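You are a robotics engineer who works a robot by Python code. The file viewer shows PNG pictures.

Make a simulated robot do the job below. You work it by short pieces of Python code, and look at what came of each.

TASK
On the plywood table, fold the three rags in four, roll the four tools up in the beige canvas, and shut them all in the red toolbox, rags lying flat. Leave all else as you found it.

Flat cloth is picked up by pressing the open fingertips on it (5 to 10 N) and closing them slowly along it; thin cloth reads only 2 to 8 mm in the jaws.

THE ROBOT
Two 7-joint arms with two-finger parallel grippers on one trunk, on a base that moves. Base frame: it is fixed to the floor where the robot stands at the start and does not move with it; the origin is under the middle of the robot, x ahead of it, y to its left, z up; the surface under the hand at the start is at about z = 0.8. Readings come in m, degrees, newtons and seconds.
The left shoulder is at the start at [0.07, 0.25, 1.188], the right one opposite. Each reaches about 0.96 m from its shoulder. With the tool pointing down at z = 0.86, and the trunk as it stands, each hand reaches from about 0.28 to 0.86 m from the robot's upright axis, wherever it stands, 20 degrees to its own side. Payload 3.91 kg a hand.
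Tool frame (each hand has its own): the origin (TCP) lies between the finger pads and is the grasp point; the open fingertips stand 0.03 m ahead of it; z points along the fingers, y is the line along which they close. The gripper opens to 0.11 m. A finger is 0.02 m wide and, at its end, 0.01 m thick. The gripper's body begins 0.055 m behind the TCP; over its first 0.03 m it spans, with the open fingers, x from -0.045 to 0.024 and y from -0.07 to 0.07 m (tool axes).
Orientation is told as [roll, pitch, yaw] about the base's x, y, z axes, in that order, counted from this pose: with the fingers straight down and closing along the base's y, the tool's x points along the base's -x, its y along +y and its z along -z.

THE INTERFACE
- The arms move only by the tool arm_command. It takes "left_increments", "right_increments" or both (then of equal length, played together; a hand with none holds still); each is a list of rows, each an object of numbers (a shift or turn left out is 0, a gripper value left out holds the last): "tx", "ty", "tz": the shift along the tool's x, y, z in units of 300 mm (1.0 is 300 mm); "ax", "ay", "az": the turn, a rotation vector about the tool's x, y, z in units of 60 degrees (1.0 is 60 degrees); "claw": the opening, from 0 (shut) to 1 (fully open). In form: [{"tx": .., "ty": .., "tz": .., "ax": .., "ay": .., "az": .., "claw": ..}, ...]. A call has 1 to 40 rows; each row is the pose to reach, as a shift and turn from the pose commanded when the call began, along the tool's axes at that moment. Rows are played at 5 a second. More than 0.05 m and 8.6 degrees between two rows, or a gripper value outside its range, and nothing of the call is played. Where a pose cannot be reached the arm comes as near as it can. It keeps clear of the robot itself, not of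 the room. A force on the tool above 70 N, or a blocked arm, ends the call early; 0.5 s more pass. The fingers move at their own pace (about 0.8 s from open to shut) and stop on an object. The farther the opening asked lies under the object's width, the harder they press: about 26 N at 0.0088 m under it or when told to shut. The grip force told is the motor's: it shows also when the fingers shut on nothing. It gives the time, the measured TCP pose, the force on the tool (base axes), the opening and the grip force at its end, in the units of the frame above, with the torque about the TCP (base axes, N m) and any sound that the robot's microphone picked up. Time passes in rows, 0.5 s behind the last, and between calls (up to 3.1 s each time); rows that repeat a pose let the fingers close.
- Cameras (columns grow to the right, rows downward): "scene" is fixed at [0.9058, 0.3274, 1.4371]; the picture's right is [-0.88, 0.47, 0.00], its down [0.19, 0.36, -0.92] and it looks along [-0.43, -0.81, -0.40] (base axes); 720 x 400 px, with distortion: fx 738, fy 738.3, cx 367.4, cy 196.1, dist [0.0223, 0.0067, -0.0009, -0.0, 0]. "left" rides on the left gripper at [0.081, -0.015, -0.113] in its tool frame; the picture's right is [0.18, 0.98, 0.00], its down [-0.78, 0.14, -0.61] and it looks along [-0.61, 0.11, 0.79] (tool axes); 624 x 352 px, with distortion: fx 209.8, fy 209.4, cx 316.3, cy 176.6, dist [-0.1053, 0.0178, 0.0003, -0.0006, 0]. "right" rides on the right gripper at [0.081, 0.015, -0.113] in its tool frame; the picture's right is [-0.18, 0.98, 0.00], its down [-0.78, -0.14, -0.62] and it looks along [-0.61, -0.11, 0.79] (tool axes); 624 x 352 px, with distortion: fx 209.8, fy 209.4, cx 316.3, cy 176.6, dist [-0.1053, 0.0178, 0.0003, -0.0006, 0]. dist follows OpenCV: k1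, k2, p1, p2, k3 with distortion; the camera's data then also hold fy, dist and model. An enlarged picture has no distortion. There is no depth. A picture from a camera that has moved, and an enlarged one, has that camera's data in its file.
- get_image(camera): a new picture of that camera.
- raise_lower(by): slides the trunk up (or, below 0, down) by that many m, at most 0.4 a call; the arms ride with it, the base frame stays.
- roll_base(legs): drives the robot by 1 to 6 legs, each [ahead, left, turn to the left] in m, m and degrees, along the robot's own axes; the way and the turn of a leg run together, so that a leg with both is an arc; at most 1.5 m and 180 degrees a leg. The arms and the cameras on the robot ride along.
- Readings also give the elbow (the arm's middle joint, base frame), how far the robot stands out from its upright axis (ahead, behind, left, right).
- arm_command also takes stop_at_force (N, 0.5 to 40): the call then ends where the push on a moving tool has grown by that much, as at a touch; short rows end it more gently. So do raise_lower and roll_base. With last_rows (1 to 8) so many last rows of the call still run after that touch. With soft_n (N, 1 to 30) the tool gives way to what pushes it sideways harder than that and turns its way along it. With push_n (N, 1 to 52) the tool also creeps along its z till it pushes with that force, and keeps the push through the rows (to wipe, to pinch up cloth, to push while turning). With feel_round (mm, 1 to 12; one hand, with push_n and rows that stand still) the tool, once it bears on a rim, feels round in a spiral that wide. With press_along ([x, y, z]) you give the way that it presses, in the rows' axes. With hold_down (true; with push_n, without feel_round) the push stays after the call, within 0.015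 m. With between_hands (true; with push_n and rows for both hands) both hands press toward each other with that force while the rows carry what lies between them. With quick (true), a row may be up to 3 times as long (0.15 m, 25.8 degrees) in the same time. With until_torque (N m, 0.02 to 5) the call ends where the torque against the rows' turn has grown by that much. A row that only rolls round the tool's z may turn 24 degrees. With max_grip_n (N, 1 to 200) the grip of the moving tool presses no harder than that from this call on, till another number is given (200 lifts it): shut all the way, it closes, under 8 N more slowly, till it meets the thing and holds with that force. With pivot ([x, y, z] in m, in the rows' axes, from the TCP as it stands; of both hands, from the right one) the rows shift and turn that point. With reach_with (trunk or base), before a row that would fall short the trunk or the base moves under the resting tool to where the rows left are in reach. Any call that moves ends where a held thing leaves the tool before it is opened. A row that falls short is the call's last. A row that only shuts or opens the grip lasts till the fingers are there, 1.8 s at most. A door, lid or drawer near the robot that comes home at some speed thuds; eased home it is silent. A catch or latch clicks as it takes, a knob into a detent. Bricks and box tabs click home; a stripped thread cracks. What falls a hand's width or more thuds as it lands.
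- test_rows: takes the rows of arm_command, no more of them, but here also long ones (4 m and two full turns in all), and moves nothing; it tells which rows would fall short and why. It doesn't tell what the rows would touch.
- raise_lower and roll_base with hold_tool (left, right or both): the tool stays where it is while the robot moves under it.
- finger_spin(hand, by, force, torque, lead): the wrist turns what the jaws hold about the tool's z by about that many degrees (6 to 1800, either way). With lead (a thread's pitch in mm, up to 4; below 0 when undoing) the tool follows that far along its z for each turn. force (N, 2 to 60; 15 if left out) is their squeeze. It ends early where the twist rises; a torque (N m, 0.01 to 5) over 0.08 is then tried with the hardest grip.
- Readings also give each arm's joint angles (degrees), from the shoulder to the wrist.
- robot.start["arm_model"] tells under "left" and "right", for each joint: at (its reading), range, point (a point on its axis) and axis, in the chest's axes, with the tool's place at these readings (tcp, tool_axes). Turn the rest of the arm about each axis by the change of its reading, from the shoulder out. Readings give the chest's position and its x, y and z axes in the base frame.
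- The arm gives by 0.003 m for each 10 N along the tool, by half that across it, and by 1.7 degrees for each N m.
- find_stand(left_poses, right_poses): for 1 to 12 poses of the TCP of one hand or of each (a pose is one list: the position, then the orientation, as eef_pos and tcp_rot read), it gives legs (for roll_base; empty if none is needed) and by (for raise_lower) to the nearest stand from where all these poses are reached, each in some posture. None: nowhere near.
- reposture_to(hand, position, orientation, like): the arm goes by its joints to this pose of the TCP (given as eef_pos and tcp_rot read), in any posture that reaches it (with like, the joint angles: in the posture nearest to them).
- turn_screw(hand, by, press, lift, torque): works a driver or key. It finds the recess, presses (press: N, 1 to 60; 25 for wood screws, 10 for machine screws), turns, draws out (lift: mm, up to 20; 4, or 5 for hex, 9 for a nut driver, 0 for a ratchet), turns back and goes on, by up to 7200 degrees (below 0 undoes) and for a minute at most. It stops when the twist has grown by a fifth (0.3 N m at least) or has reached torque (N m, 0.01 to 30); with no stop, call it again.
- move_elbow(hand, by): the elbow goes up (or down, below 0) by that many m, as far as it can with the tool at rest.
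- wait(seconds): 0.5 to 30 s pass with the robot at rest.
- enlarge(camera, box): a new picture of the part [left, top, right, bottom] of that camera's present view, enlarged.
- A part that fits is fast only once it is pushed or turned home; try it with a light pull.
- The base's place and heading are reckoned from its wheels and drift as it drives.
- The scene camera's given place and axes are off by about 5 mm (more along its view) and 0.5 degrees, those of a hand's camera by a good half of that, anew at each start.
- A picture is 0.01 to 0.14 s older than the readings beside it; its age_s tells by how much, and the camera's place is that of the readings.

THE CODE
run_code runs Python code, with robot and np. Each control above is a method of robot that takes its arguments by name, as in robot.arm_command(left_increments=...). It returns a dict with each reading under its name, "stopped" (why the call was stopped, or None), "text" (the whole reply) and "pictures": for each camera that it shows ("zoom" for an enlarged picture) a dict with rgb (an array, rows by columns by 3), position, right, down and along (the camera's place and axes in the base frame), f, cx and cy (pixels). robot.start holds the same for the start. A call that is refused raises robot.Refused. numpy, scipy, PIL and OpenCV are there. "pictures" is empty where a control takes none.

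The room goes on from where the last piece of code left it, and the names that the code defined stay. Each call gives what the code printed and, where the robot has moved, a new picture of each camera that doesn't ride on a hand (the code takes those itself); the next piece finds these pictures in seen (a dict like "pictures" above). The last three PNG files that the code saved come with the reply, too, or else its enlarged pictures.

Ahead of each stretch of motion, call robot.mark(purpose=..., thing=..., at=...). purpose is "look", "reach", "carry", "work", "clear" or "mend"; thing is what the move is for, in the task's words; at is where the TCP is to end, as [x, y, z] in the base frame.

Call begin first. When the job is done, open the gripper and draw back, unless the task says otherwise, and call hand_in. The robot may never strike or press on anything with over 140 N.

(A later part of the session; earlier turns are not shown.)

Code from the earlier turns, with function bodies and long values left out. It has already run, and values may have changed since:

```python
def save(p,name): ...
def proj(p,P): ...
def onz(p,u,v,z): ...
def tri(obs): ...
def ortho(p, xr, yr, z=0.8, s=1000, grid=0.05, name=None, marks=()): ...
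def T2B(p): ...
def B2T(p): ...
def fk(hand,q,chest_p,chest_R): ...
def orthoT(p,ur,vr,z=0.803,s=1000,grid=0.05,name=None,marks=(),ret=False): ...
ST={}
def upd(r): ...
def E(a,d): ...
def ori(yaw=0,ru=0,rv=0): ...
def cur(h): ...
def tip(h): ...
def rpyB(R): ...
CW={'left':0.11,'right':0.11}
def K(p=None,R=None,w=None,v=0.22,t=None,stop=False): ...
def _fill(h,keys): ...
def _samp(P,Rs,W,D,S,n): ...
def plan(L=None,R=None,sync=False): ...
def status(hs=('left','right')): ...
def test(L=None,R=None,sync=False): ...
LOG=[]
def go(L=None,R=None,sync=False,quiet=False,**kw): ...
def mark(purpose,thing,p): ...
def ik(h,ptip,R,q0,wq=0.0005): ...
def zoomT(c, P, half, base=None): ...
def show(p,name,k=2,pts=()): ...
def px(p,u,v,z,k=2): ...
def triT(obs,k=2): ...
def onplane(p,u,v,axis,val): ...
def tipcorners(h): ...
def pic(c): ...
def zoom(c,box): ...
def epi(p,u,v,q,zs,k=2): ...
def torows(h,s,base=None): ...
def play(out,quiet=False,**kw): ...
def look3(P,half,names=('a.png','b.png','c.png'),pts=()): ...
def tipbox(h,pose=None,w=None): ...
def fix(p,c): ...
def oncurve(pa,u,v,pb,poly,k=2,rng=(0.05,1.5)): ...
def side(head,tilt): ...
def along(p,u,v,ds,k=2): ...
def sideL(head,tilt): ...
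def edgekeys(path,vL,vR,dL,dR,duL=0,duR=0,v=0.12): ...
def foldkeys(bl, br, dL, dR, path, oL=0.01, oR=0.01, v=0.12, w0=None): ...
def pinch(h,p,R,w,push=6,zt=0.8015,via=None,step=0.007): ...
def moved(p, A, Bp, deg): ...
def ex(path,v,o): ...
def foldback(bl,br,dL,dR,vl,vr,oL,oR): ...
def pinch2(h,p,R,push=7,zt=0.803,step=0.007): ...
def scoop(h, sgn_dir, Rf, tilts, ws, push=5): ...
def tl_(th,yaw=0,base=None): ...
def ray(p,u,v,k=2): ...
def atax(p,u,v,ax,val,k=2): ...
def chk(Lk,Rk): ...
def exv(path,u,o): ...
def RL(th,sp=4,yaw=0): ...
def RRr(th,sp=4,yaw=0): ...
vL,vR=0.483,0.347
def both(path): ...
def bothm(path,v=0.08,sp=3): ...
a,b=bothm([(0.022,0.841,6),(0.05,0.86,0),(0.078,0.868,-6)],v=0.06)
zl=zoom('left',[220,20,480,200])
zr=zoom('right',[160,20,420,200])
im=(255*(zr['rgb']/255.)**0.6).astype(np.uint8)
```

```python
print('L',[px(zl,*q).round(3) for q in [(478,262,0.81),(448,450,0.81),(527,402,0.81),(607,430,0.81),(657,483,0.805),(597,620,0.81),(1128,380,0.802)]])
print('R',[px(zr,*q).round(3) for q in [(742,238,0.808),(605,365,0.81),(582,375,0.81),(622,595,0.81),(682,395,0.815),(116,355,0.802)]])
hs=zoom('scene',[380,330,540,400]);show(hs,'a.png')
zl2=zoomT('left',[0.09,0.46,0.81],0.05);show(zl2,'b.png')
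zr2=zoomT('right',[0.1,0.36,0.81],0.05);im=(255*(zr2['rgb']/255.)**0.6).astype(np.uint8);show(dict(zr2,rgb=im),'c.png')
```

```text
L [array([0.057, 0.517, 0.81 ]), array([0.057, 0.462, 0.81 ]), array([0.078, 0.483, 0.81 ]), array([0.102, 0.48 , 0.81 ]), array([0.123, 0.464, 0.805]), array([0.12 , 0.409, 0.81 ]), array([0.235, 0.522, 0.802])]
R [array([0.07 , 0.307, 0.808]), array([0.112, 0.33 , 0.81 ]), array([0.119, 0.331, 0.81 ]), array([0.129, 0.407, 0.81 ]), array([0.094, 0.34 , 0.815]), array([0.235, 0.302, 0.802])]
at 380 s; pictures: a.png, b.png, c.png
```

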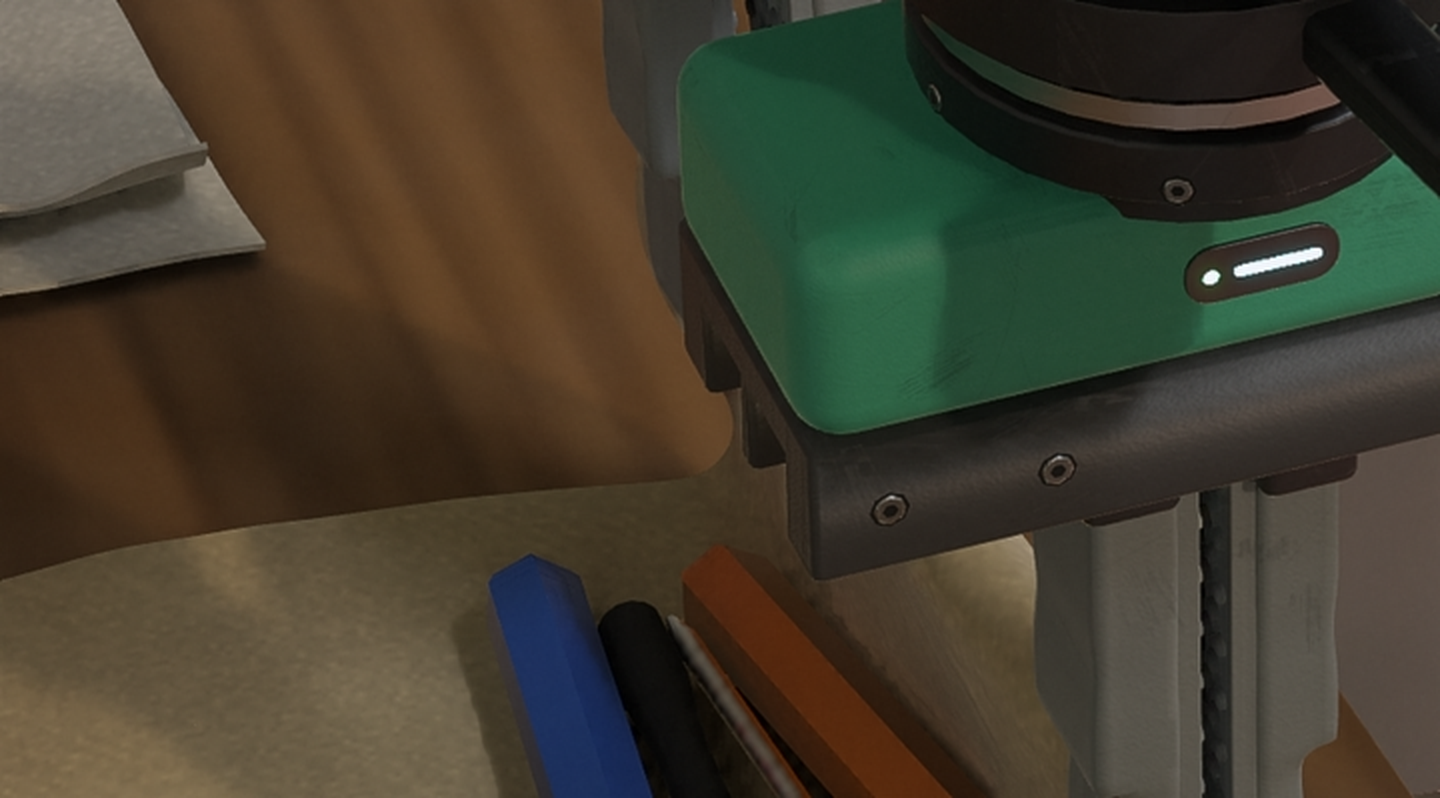

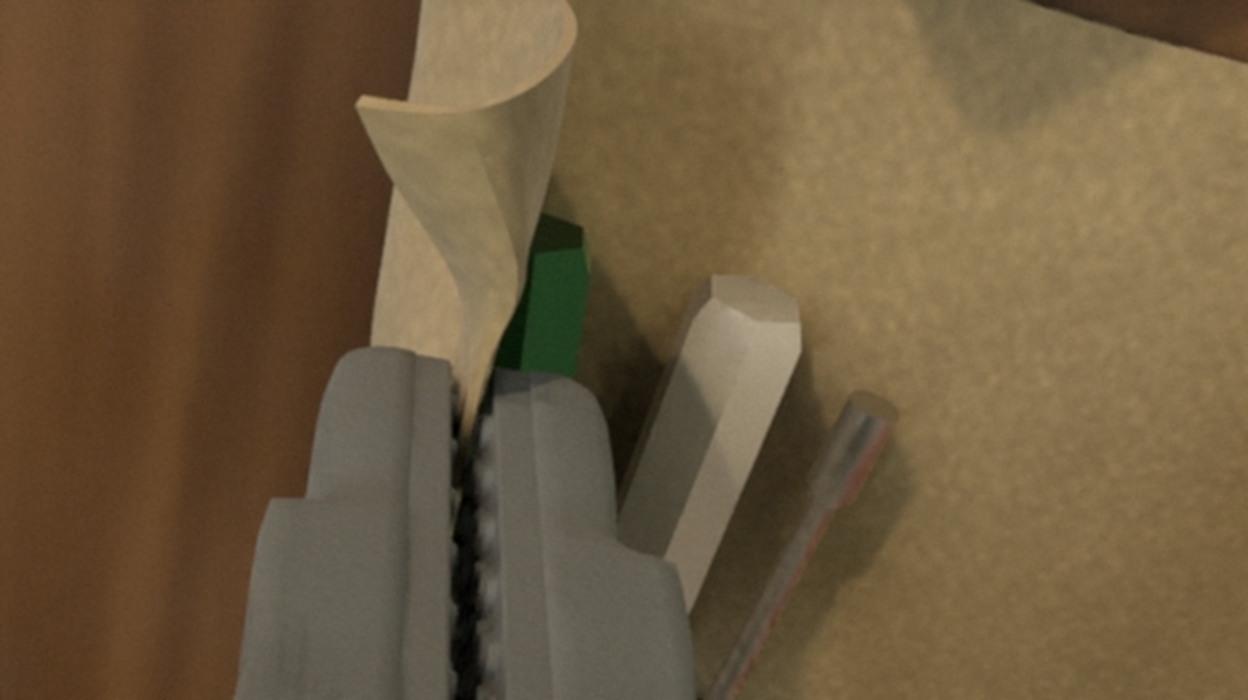

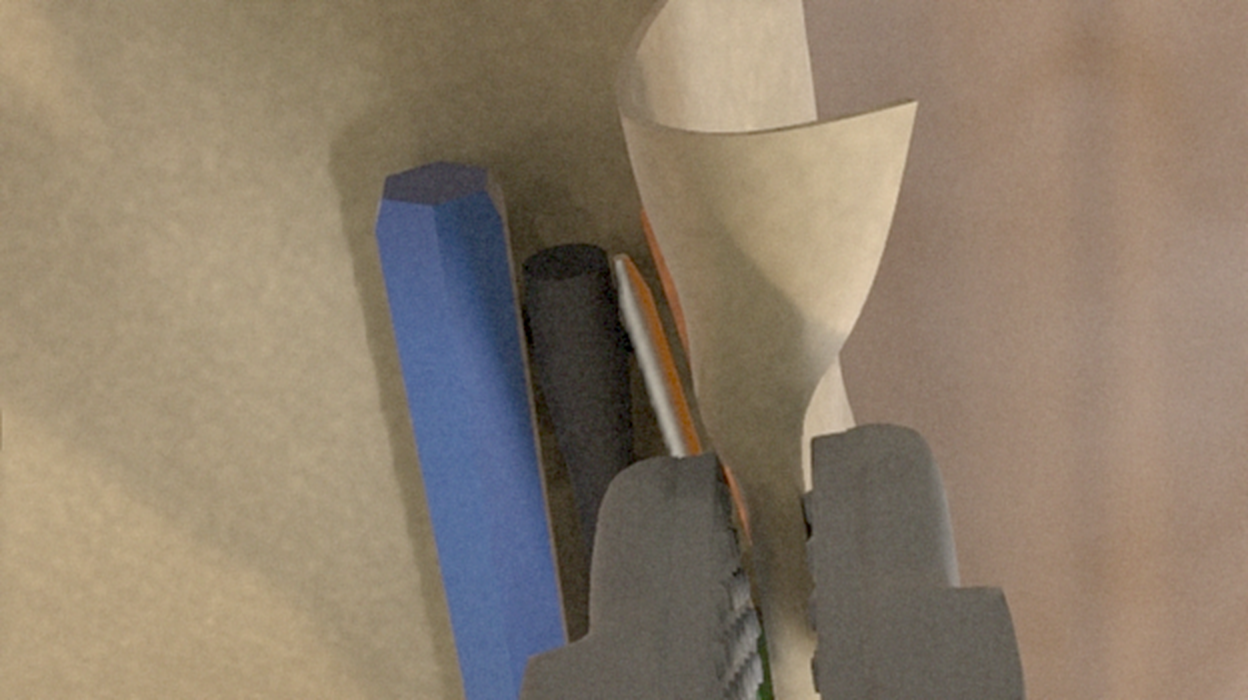

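```python
a,b=bothm([(0.088,0.884,-6),(0.102,0.897,-8)],v=0.04)
go(L=a,R=b,sync=True)
hs=zoom('scene',[380,330,540,400]);show(hs,'a.png')
zl2=zoomT('left',[0.11,0.47,0.81],0.07);show(zl2,'b.png')
zr2=zoomT('right',[0.12,0.35,0.81],0.07);im=(255*(zr2['rgb']/255.)**0.6).astype(np.uint8);show(dict(zr2,rgb=im),'c.png')
```

```text
t 381.8 rows 6
left tip [0.0956 0.4831 0.8975] z [-0.14 -0.05 -0.99] x [-0.    1.   -0.05] w 0.0022 g 21.2 F [ 0.  -0.8 -0.3] q [74.5, 39.1, -103.6, 112.7, 77.9, -72.8, -14.0]
right tip [0.1081 0.3465 0.8953] z [-0.14  0.05 -0.99] x [-0.01 -1.   -0.05] w 0.0025 g 26.3 F [-0.3  0.7  0.1] q [76.9, 19.3, -105.6, 101.4, 81.8, -71.2, -6.5]
at 382 s; pictures: scene, a.png, b.png, c.png
```

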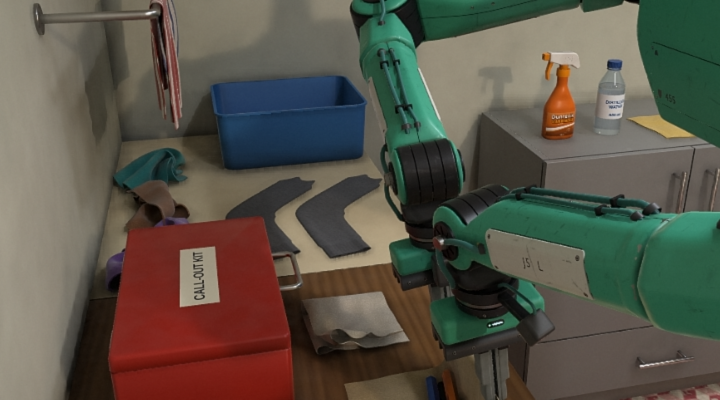

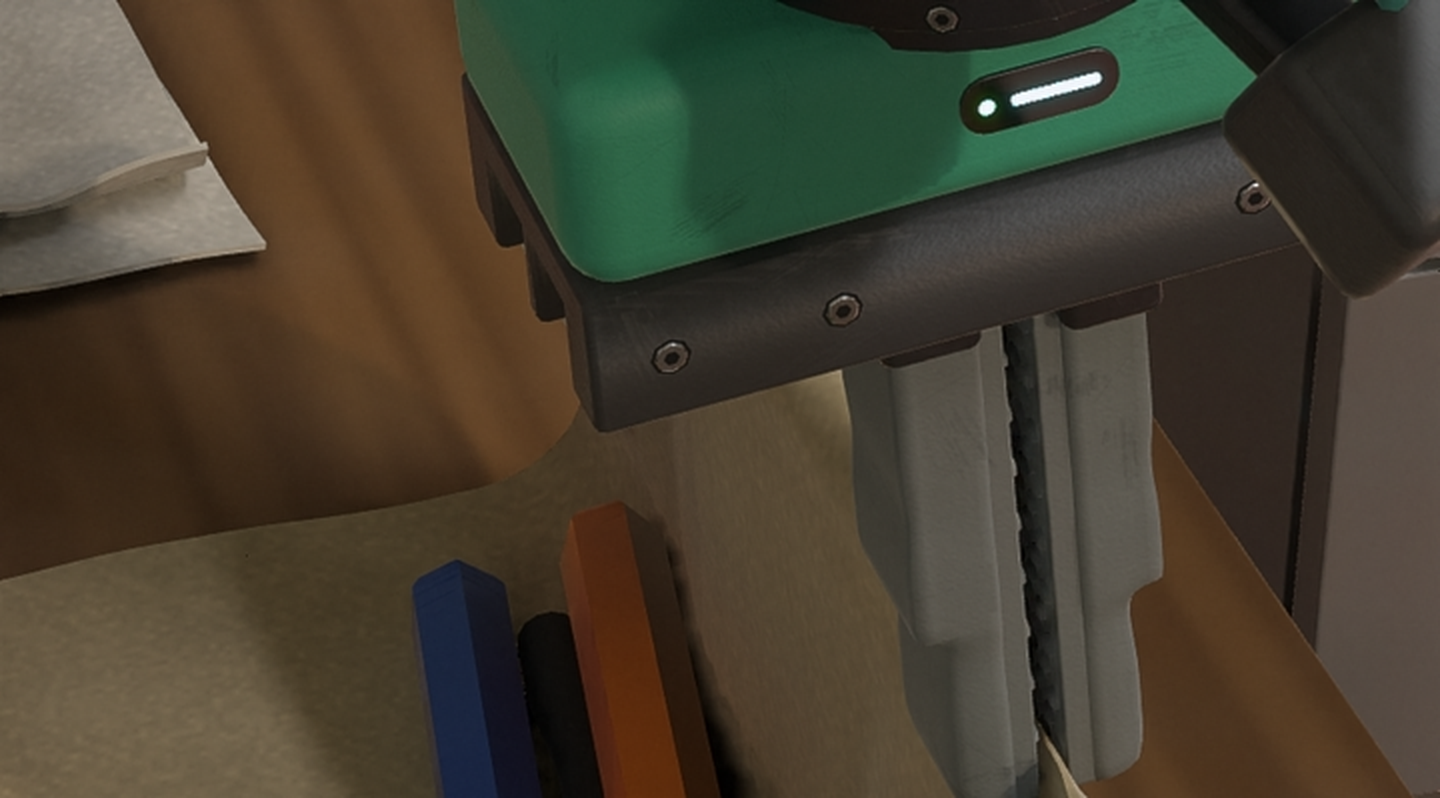

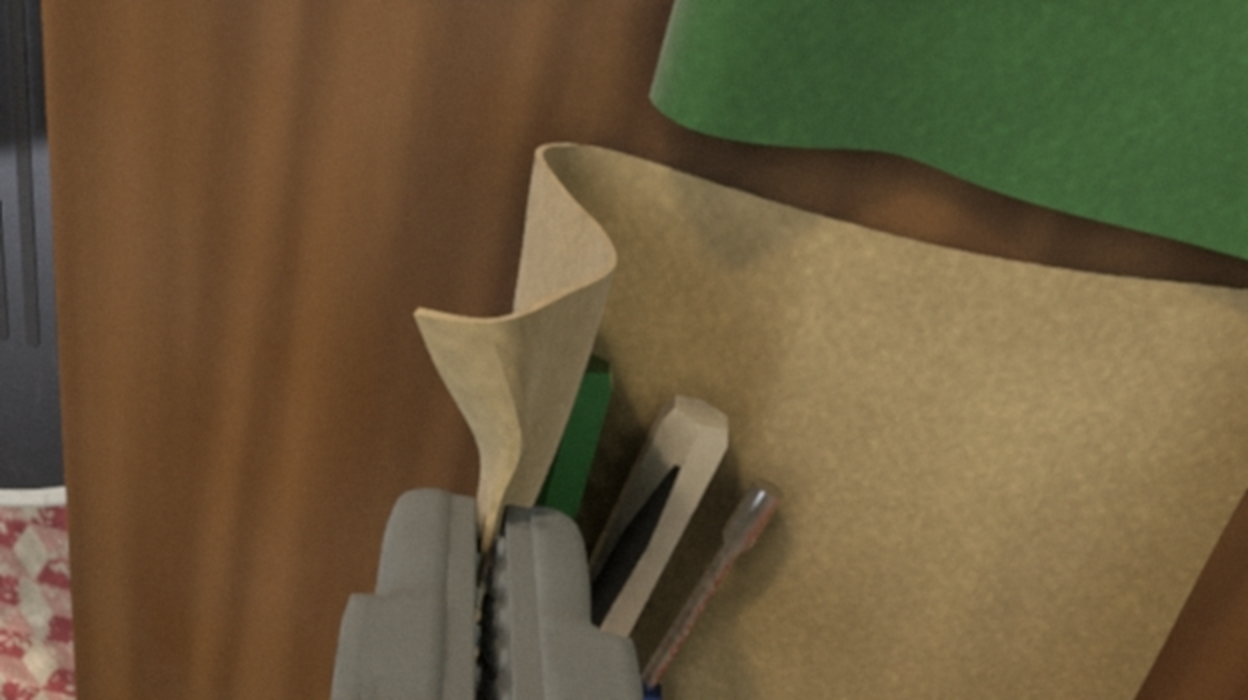

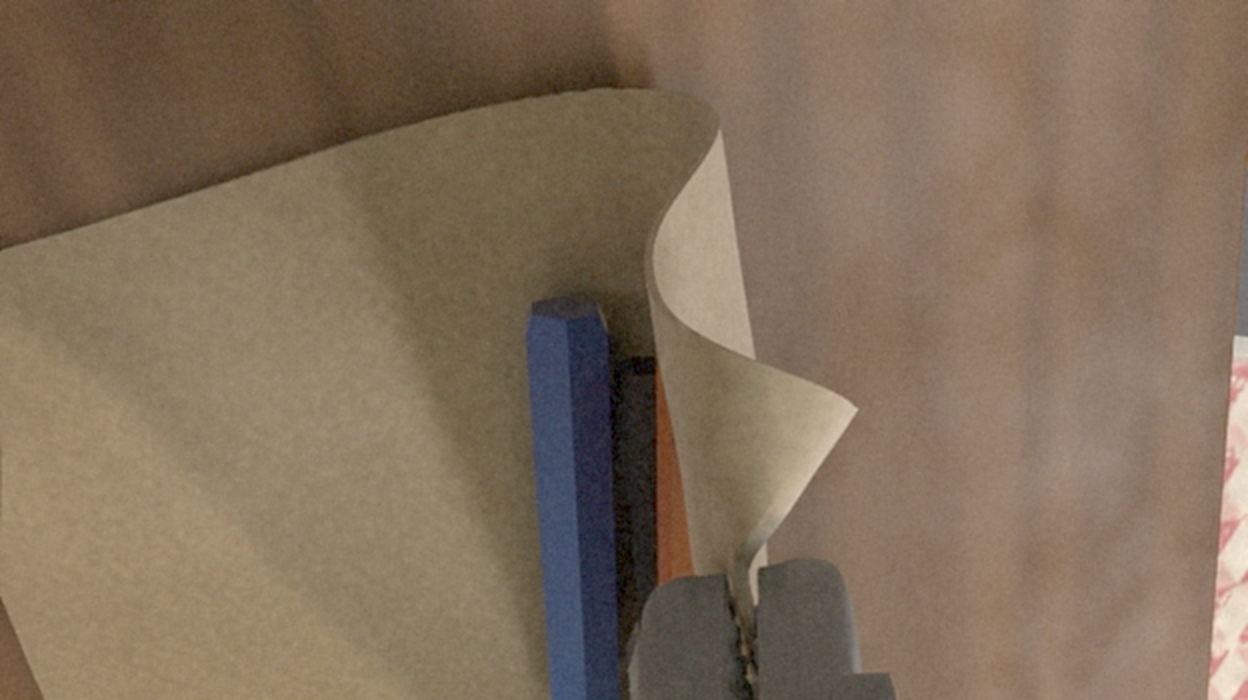

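```python
print('L',[px(zl2,*q).round(3) for q in [(537,152,0.812),(515,305,0.812),(600,365,0.812),(700,405,0.81),(778,495,0.805),(660,690,0.812)]])
print('R',[px(zr2,*q).round(3) for q in [(720,130,0.812),(766,545,0.812),(528,320,0.81),(548,690,0.81)]])
```

```text
L [array([0.086, 0.517, 0.812]), array([0.088, 0.49 , 0.812]), array([0.106, 0.483, 0.812]), array([0.127, 0.479, 0.81 ]), array([0.149, 0.462, 0.805]), array([0.138, 0.412, 0.812])]
R [array([0.093, 0.307, 0.812]), array([0.098, 0.379, 0.812]), array([0.13 , 0.329, 0.81 ]), array([0.147, 0.401, 0.81 ])]
at 382 s; pictures: none, as the robot has not moved
```

```python
a,b=bothm([(0.124,0.884,-15),(0.146,0.854,-24),(0.157,0.822,-30)],v=0.07)
a[-1]['p'][0]+=0.004;b[-1]['p'][0]-=0.003
test(L=a,R=b,sync=True)
go(L=a,R=b,sync=True)
hs=zoom('scene',[330,300,540,400]);show(hs,'a.png')
zl2=zoomT('left',[0.13,0.47,0.81],0.07);show(zl2,'b.png')
zr2=zoomT('right',[0.13,0.35,0.81],0.07);im=(255*(zr2['rgb']/255.)**0.6).astype(np.uint8);show(dict(zr2,rgb=im),'c.png')
```

```text
9 rows: every row is in reach
t 384.2 rows 9
left tip [0.155  0.4835 0.8226] z [-0.5  -0.05 -0.87] x [-0.03  1.   -0.05] w 0.0022 g 21.8 F [-0.1  0.2 -0.7] q [67.6, 27.1, -101.4, 77.5, 100.1, -80.9, -40.5]
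right tip [0.1596 0.3466 0.8211] z [-0.5   0.05 -0.87] x [-0.03 -1.   -0.05] w 0.0022 g 26.4 F [-0.1 -0.   0.2] q [66.8, 10.1, -100.9, 65.9, 101.5, -81.6, -35.9]
at 384 s; pictures: scene, a.png, b.png, c.png
```

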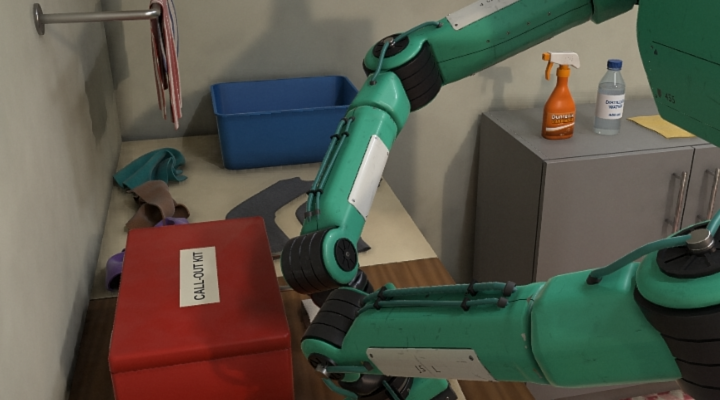

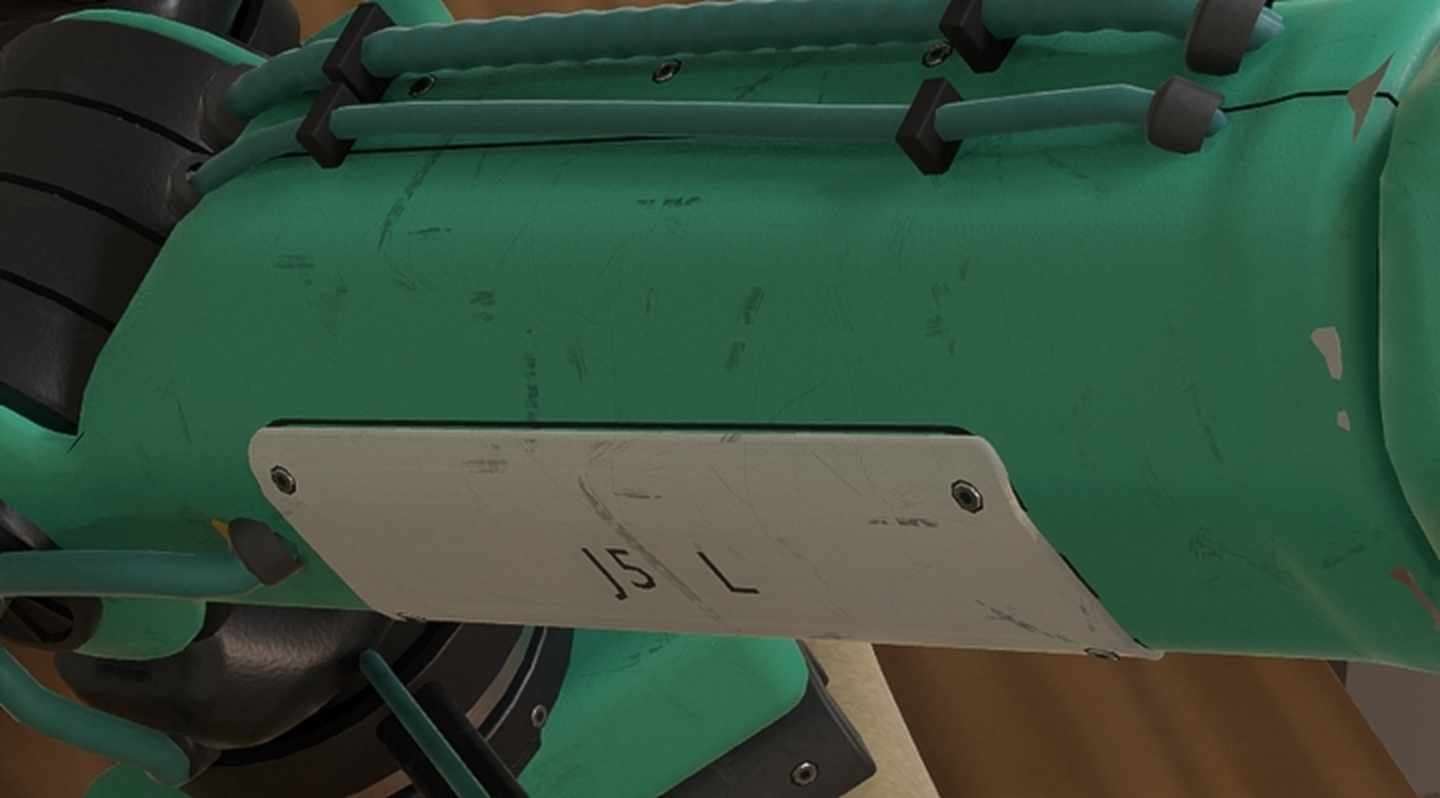

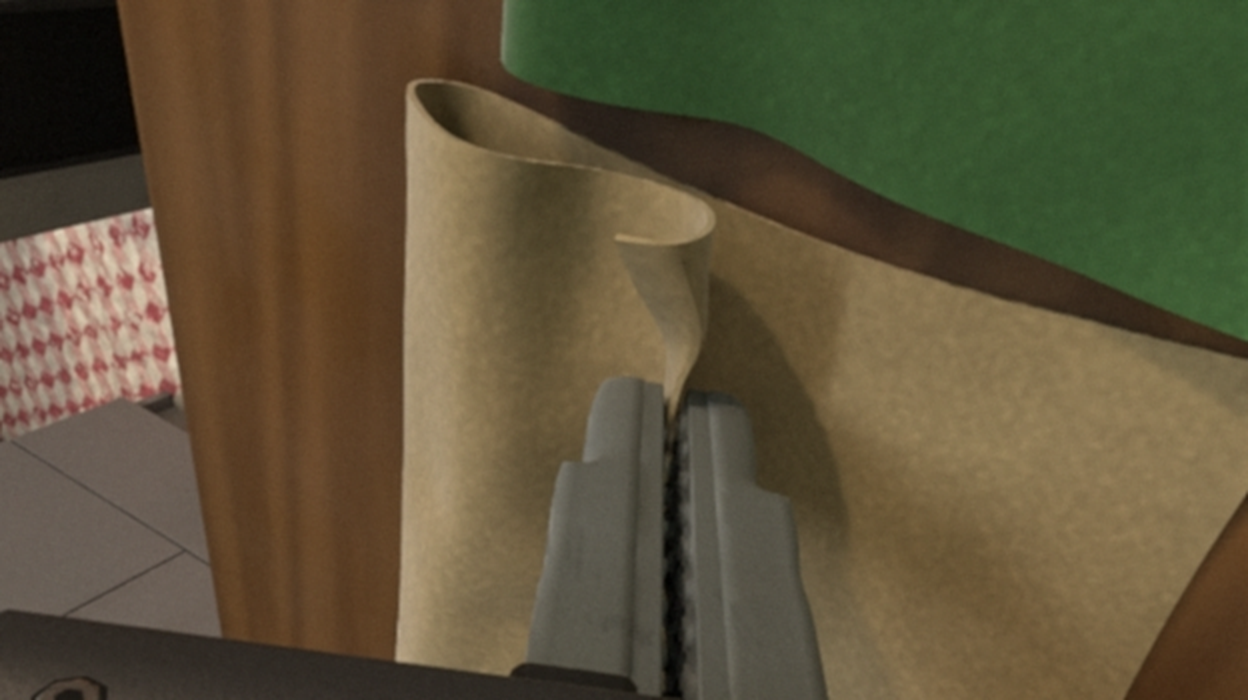

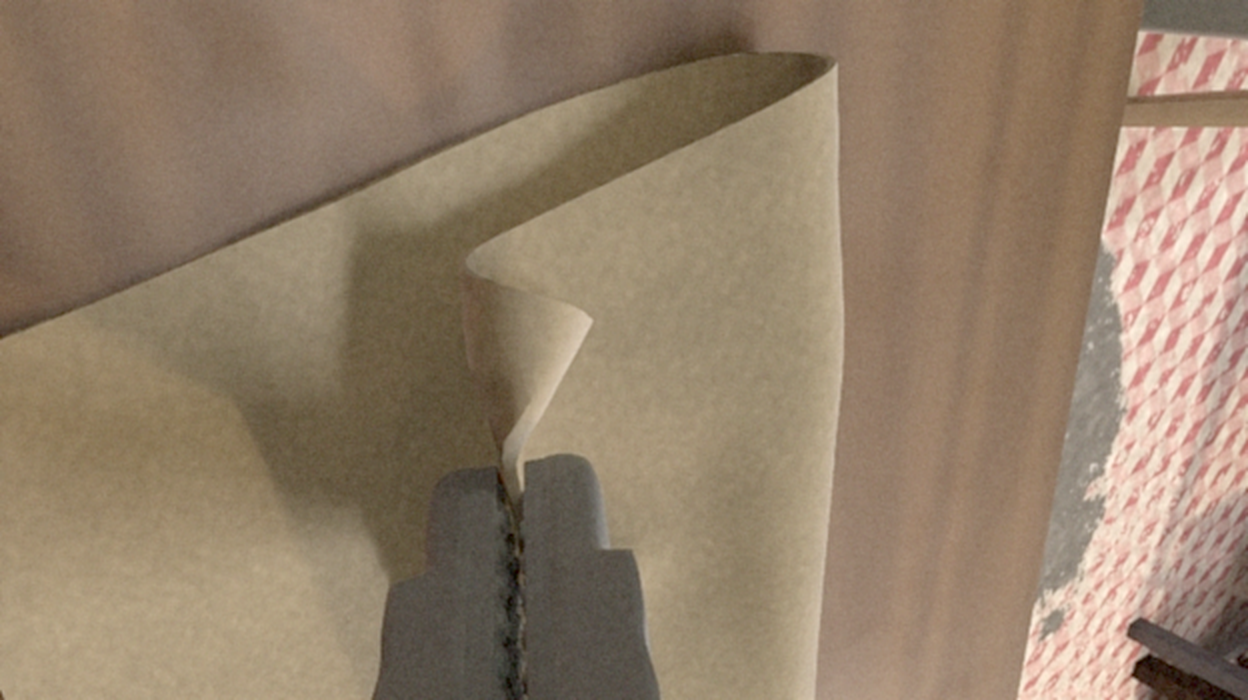

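```python
print('L',[px(zl2,*q).round(3) for q in [(408,90,0.815),(400,640,0.815),(1247,358,0.802),(1130,690,0.802)]])
print('R',[px(zr2,*q).round(3) for q in [(836,65,0.815),(818,690,0.815)]])
tl,tr=tip('left'),tip('right')
def rel(t,Rf): return [K(t+[0.004,0,-0.004],Rf(-33,3),t=0.3),K(t+[0.010,0,0.0],Rf(-33,3),w=0.03,t=0.6),K(t+[0.014,0,0.018],Rf(-26,3),w=0.04,v=0.08),K(t+[-0.005,0,0.036],Rf(-12,3),w=0.07,v=0.1)]
go(L=rel(tl,RL),R=rel(tr,RRr),sync=True)
zl2=zoomT('left',[0.14,0.47,0.81],0.08);show(zl2,'b.png')
zr2=zoomT('right',[0.14,0.35,0.81],0.08);im=(255*(zr2['rgb']/255.)**0.6).astype(np.uint8);show(dict(zr2,rgb=im),'c.png')
```

```text
L [array([0.091, 0.52 , 0.815]), array([0.089, 0.388, 0.815]), array([0.228, 0.524, 0.802]), array([0.241, 0.466, 0.802])]
R [array([0.092, 0.302, 0.815]), array([0.094, 0.425, 0.815])]
t 386.5 rows 9
left tip [0.1499 0.483  0.8588] z [-0.21 -0.05 -0.98] x [-0.01  1.   -0.05] w 0.07 g 0.0 F [ 0.5  0.2 -0.1] q [72.8, 34.2, -103.8, 97.3, 84.6, -71.3, -25.2]
right tip [0.1548 0.3465 0.8577] z [-0.21  0.06 -0.98] x [-0.01 -1.   -0.06] w 0.0705 g 0.1 F [ 0.2 -0.3 -0.2] q [73.7, 16.5, -104.9, 87.3, 87.5, -70.6, -18.8]
at 386 s; pictures: scene, b.png, c.png
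```

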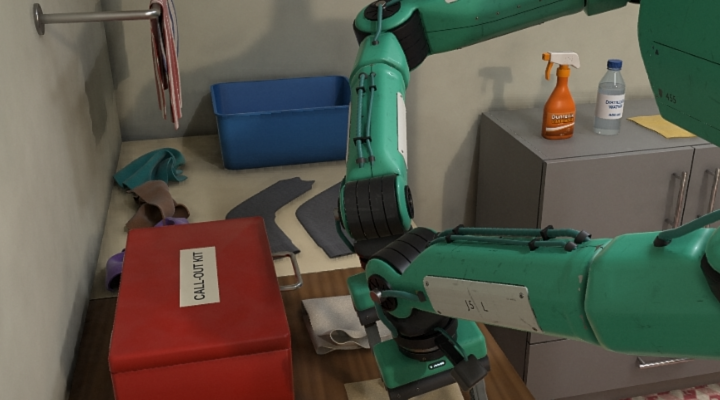

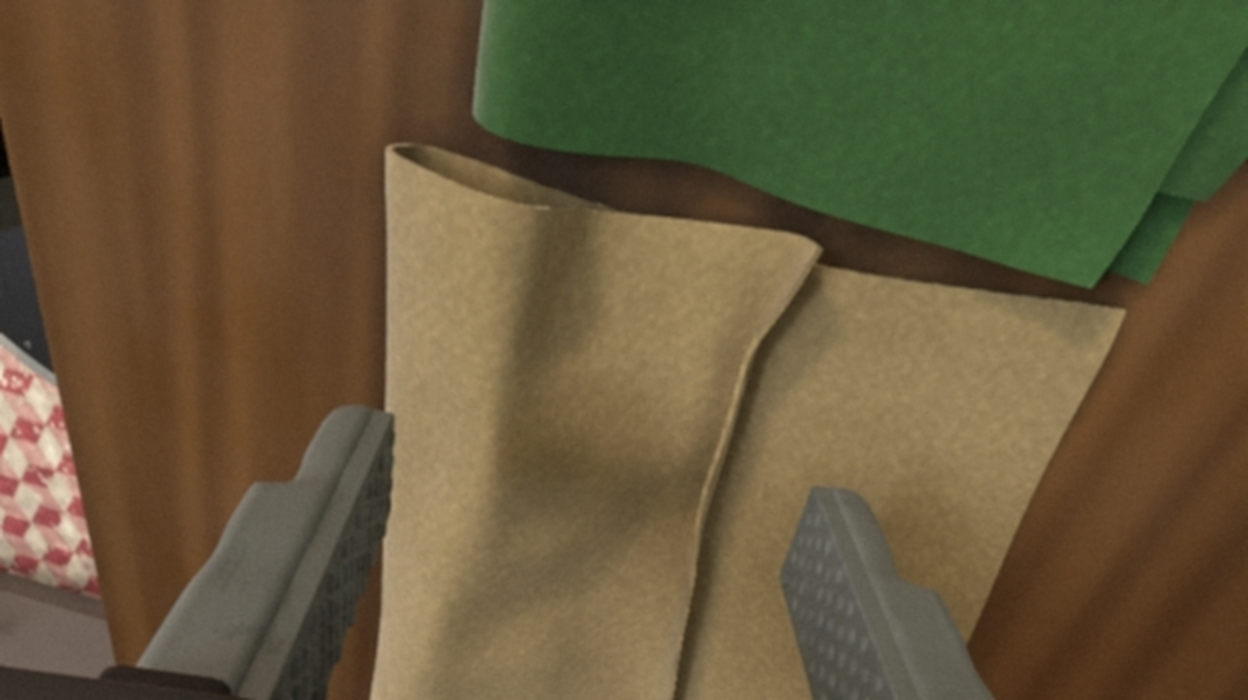

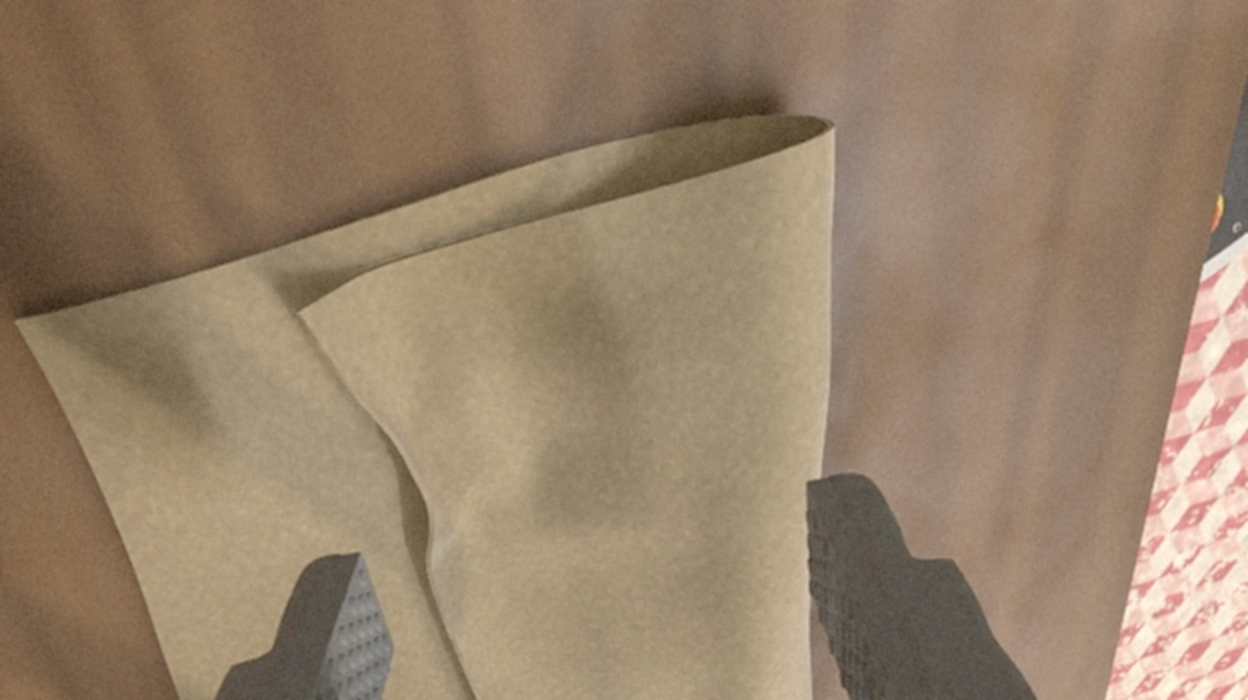

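```python
print('L',[px(zl2,*q).round(3) for q in [(388,150,0.815),(375,690,0.815),(820,250,0.808),(715,470,0.812),(680,690,0.812),(1124,312,0.802),(970,640,0.802)]])
print('R',[px(zr2,*q).round(3) for q in [(833,125,0.815),(810,690,0.815),(298,313,0.806),(430,520,0.812),(470,690,0.812),(17,320,0.802),(175,690,0.802)]])
vL,vR=0.456,0.356
mark('work','beige canvas, roll',[0.12,vL,0.806])
Lk=[K([0.122,vL+0.004,0.842],RL(0,9),w=0.074,v=0.1),K([0.120,vL,0.807],RL(0,9),v=0.07,stop=True)]
Rk=[K([0.12,vR-0.002,0.842],RRr(0,9),w=0.066,v=0.1),K([0.119,vR,0.8055],RRr(0,9),v=0.07,stop=True)]
test(L=Lk+[K([0.1,vL,0.83],RL(-55,9))],R=Rk+[K([0.105,vR,0.83],RRr(-55,9))],sync=True)
go(L=Lk,R=Rk,sync=True)
go(L=[K(w=0.02,t=1.0),K(w=0.0,t=0.2),K(t=0.3)],R=[K(w=0.02,t=1.0),K(w=0.0,t=0.2),K(t=0.3)],sync=True)
zl2=zoomT('left',[0.14,0.47,0.81],0.08);show(zl2,'b.png')
zr2=zoomT('right',[0.14,0.35,0.81],0.08);im=(255*(zr2['rgb']/255.)**0.6).astype(np.uint8);show(dict(zr2,rgb=im),'c.png')
```

```text
L [array([0.09 , 0.52 , 0.815]), array([0.091, 0.374, 0.815]), array([0.175, 0.521, 0.808]), array([0.168, 0.471, 0.812]), array([0.176, 0.405, 0.812]), array([0.235, 0.522, 0.802]), array([0.242, 0.44 , 0.802])]
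R [array([0.094, 0.302, 0.815]), array([0.102, 0.425, 0.815]), array([0.19 , 0.312, 0.806]), array([0.179, 0.354, 0.812]), array([0.182, 0.398, 0.812]), array([0.236, 0.302, 0.802]), array([0.245, 0.383, 0.802])]
16 rows: every row is in reach
t 388.3 rows 6
left tip [0.1198 0.456  0.8075] z [-0.01 -0.16 -0.99] x [-0.    0.99 -0.16] w 0.074 g 0.0 F [ 0.  -0.5  1.7] q [66.0, 35.9, -106.1, 104.4, 64.0, -58.4, -13.6]
right tip [0.1183 0.3552 0.8046] z [-0.    0.15 -0.99] x [ 0.   -0.99 -0.15] w 0.0665 g 0.0 F [-0.1 -0.   0.2] q [69.1, 18.8, -110.3, 96.6, 65.9, -58.4, -4.3]
t 396.4 rows 8
left tip [0.1178 0.456  0.8098] z [-0.01 -0.16 -0.99] x [ 0.01  0.99 -0.16] w 0.0165 g 22.6 F [-6.   2.1  6.8] q [66.0, 36.0, -105.9, 104.6, 64.3, -58.4, -14.3]
right tip [0.1207 0.3558 0.8098] z [ 0.    0.15 -0.99] x [-0.01 -0.99 -0.15] w 0.0168 g 25.7 F [ 3.4 -2.  10.5] q [69.4, 18.9, -109.9, 96.8, 65.9, -58.8, -3.9]
at 396 s; pictures: scene, b.png, c.png
```

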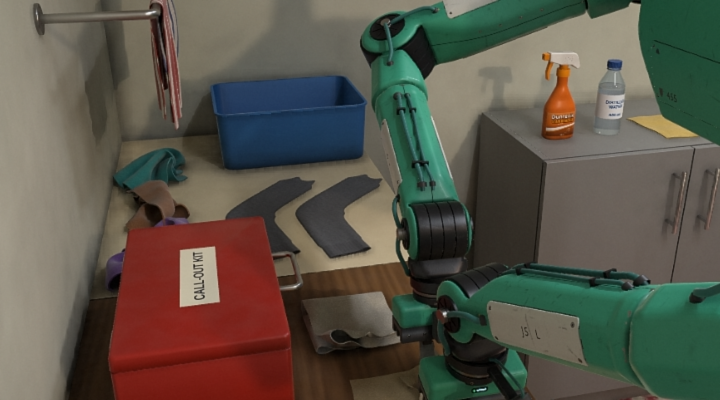

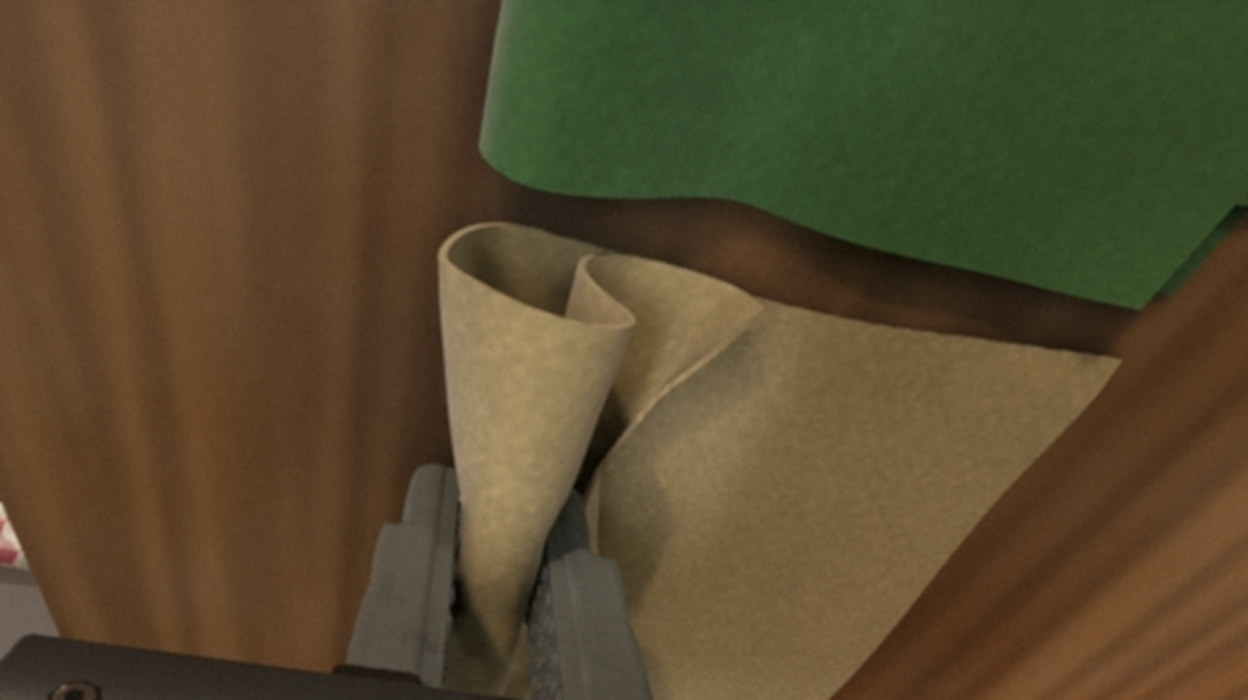

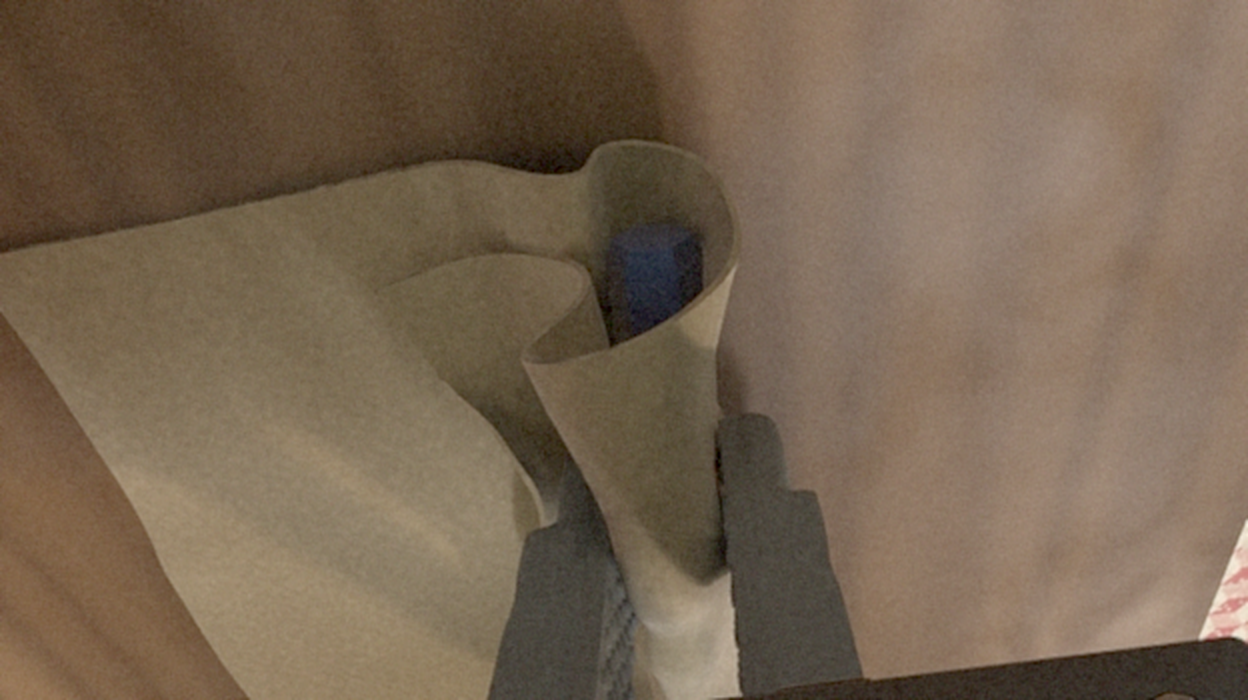

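```python
CMD={'left':(np.array([0.120,vL,0.807]),RL(0,9)),'right':(np.array([0.119,vR,0.8055]),RRr(0,9))}
def goc(L=None,R=None,sync=False,quiet=False,**kw):
    # like go, but the rows are reckoned from the last commanded pose
    out=plan(L,R,sync);assert len(next(iter(out.values())))<=40
    r=upd(robot.arm_command(**{h+'_increments':torows(h,s,(CMD[h][0]-0.03*CMD[h][1][:,2],CMD[h][1])) for h,s in out.items()},**kw));LOG.append(r['text'])
    for h,s in out.items(): CW[h]=float(np.clip(s[-1][2],0,0.11));CMD[h]=(s[-1][0],s[-1][1])
    if r['stopped']: print('STOPPED:',r['stopped'])
    if not quiet: print('t',ST['time']);status(list(out))
    return r
def pair(path,v=0.07,sp=9,du=0.003,w=None):
    return [K([q[0]-du,vL,q[1]],RL(q[2],sp),v=v,w=q[3] if len(q)>3 else None) for q in path],[K([q[0]+du,vR,q[1]],RRr(q[2],sp),v=v,w=q[3] if len(q)>3 else None) for q in path]
a,b=pair([(0.112,0.824,-10),(0.088,0.834,-30),(0.07,0.832,-47),(0.078,0.8185,-46)])
test(L=a,R=b,sync=True)
goc(L=a,R=b,sync=True)
zl2=zoomT('left',[0.10,0.48,0.81],0.08);show(zl2,'b.png')
zr2=zoomT('right',[0.10,0.34,0.81],0.08);im=(255*(zr2['rgb']/255.)**0.6).astype(np.uint8);show(dict(zr2,rgb=im),'c.png')
```

```text
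9 rows: every row is in reach
t 398.7
left tip [0.0751 0.456  0.8186] z [-0.72 -0.16 -0.68] x [-0.12  0.99 -0.11] w 0.016 g 21.2 F [ 0.1  0.9 -1.6] q [62.3, 26.9, -101.0, 77.9, 112.6, -83.9, -40.3]
right tip [0.0812 0.3555 0.8182] z [-0.71  0.15 -0.69] x [-0.11 -0.99 -0.1 ] w 0.016 g 23.3 F [-0.6 -0.6  0.2] q [61.7, 12.1, -100.1, 68.2, 113.0, -84.1, -35.8]
at 399 s; pictures: scene, b.png, c.png
```

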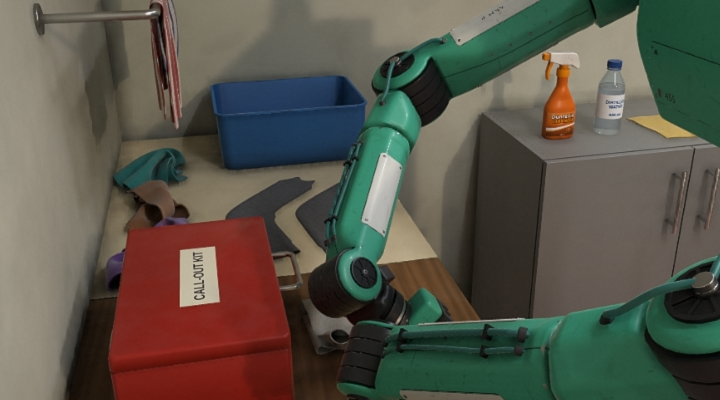

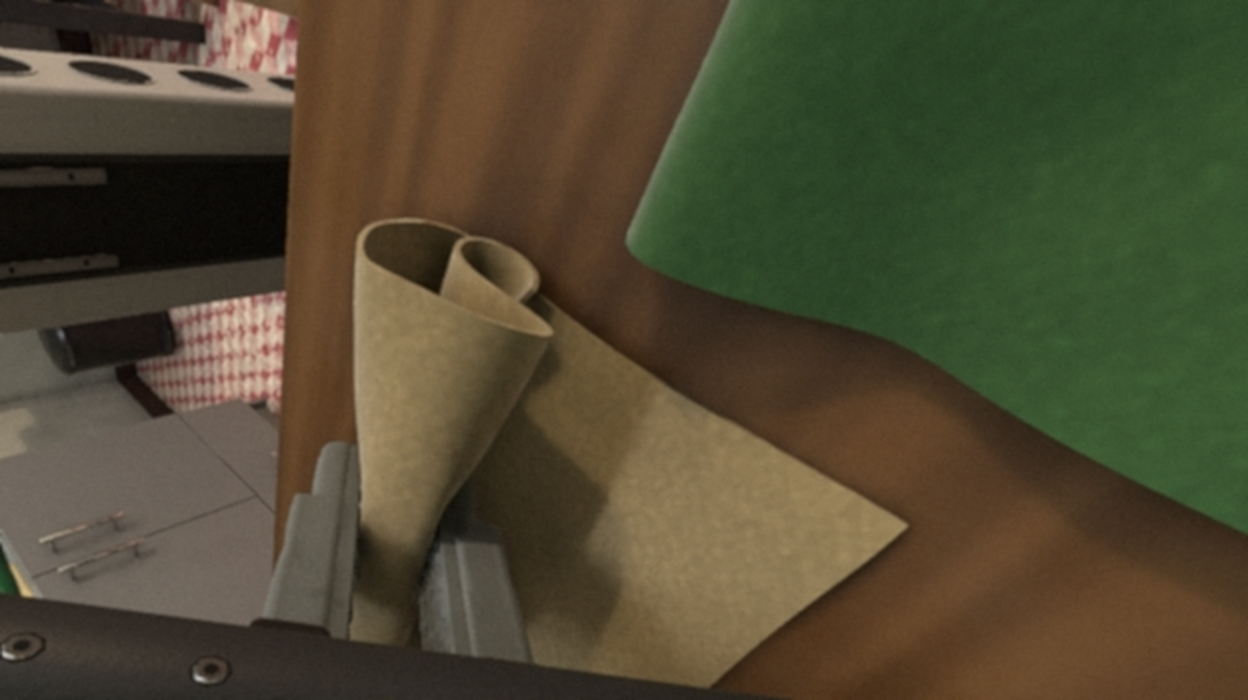

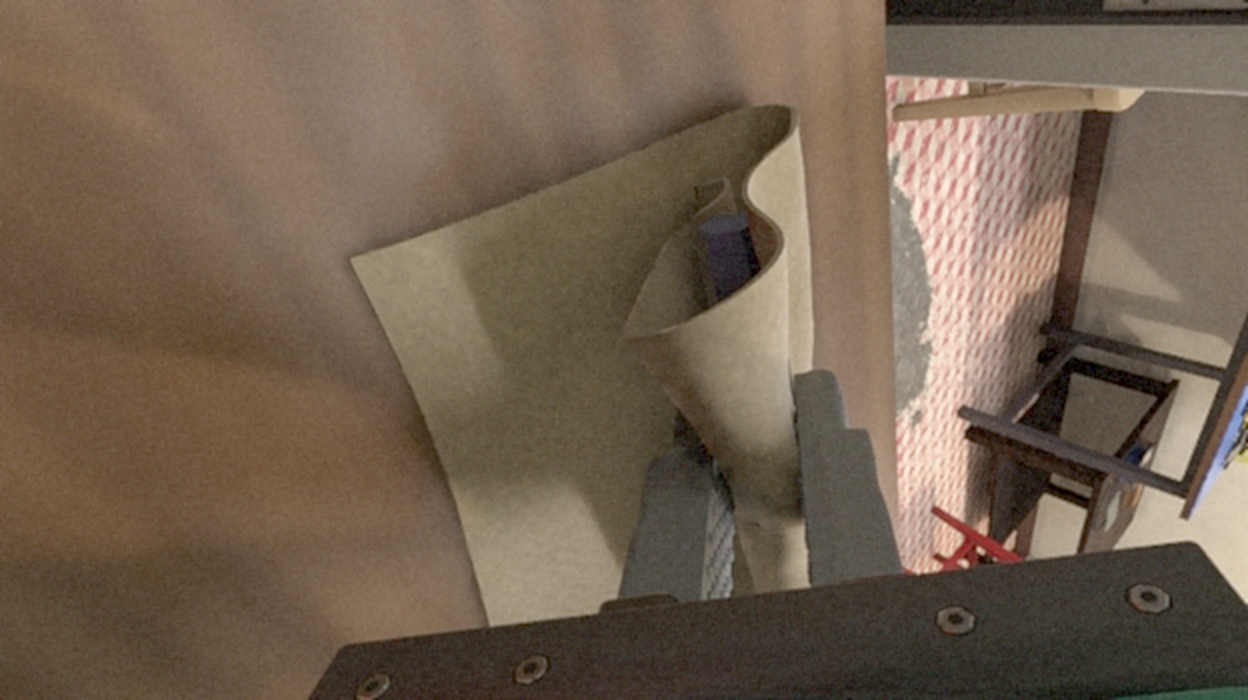

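```python
print('tail',px(zl2,908,525,0.802),px(zl2,712,686,0.802),px(zr2,352,258,0.802),px(zr2,487,622,0.802))
a,b=pair([(0.089,0.8215,-36,0.032),(0.113,0.821,-22,0.06),(0.113,0.85,-6,0.07)],v=0.06)
for k in a+b:k['t']=0.7
goc(L=a,R=b,sync=True)
zl2=zoomT('left',[0.11,0.47,0.81],0.08);show(zl2,'b.png')
zr2=zoomT('right',[0.11,0.35,0.81],0.08);im=(255*(zr2['rgb']/255.)**0.6).astype(np.uint8);show(dict(zr2,rgb=im),'c.png')
```

```text
tail [0.1681 0.509  0.802 ] [0.1654 0.4576 0.802 ] [0.1392 0.2894 0.802 ] [0.1568 0.3647 0.802 ]
t 401.4
left tip [0.1102 0.4565 0.8501] z [-0.11 -0.16 -0.98] x [-0.02  0.99 -0.16] w 0.068 g 0.0 F [ 0.4  0.  -0.3] q [70.6, 36.8, -105.4, 107.0, 74.6, -62.4, -16.0]
right tip [0.1157 0.356  0.8504] z [-0.1   0.15 -0.98] x [-0.01 -0.99 -0.15] w 0.0685 g 0.0 F [-0.  -0.2  0.4] q [73.5, 19.7, -108.4, 98.4, 77.5, -61.5, -8.3]
at 401 s; pictures: scene, b.png, c.png
```

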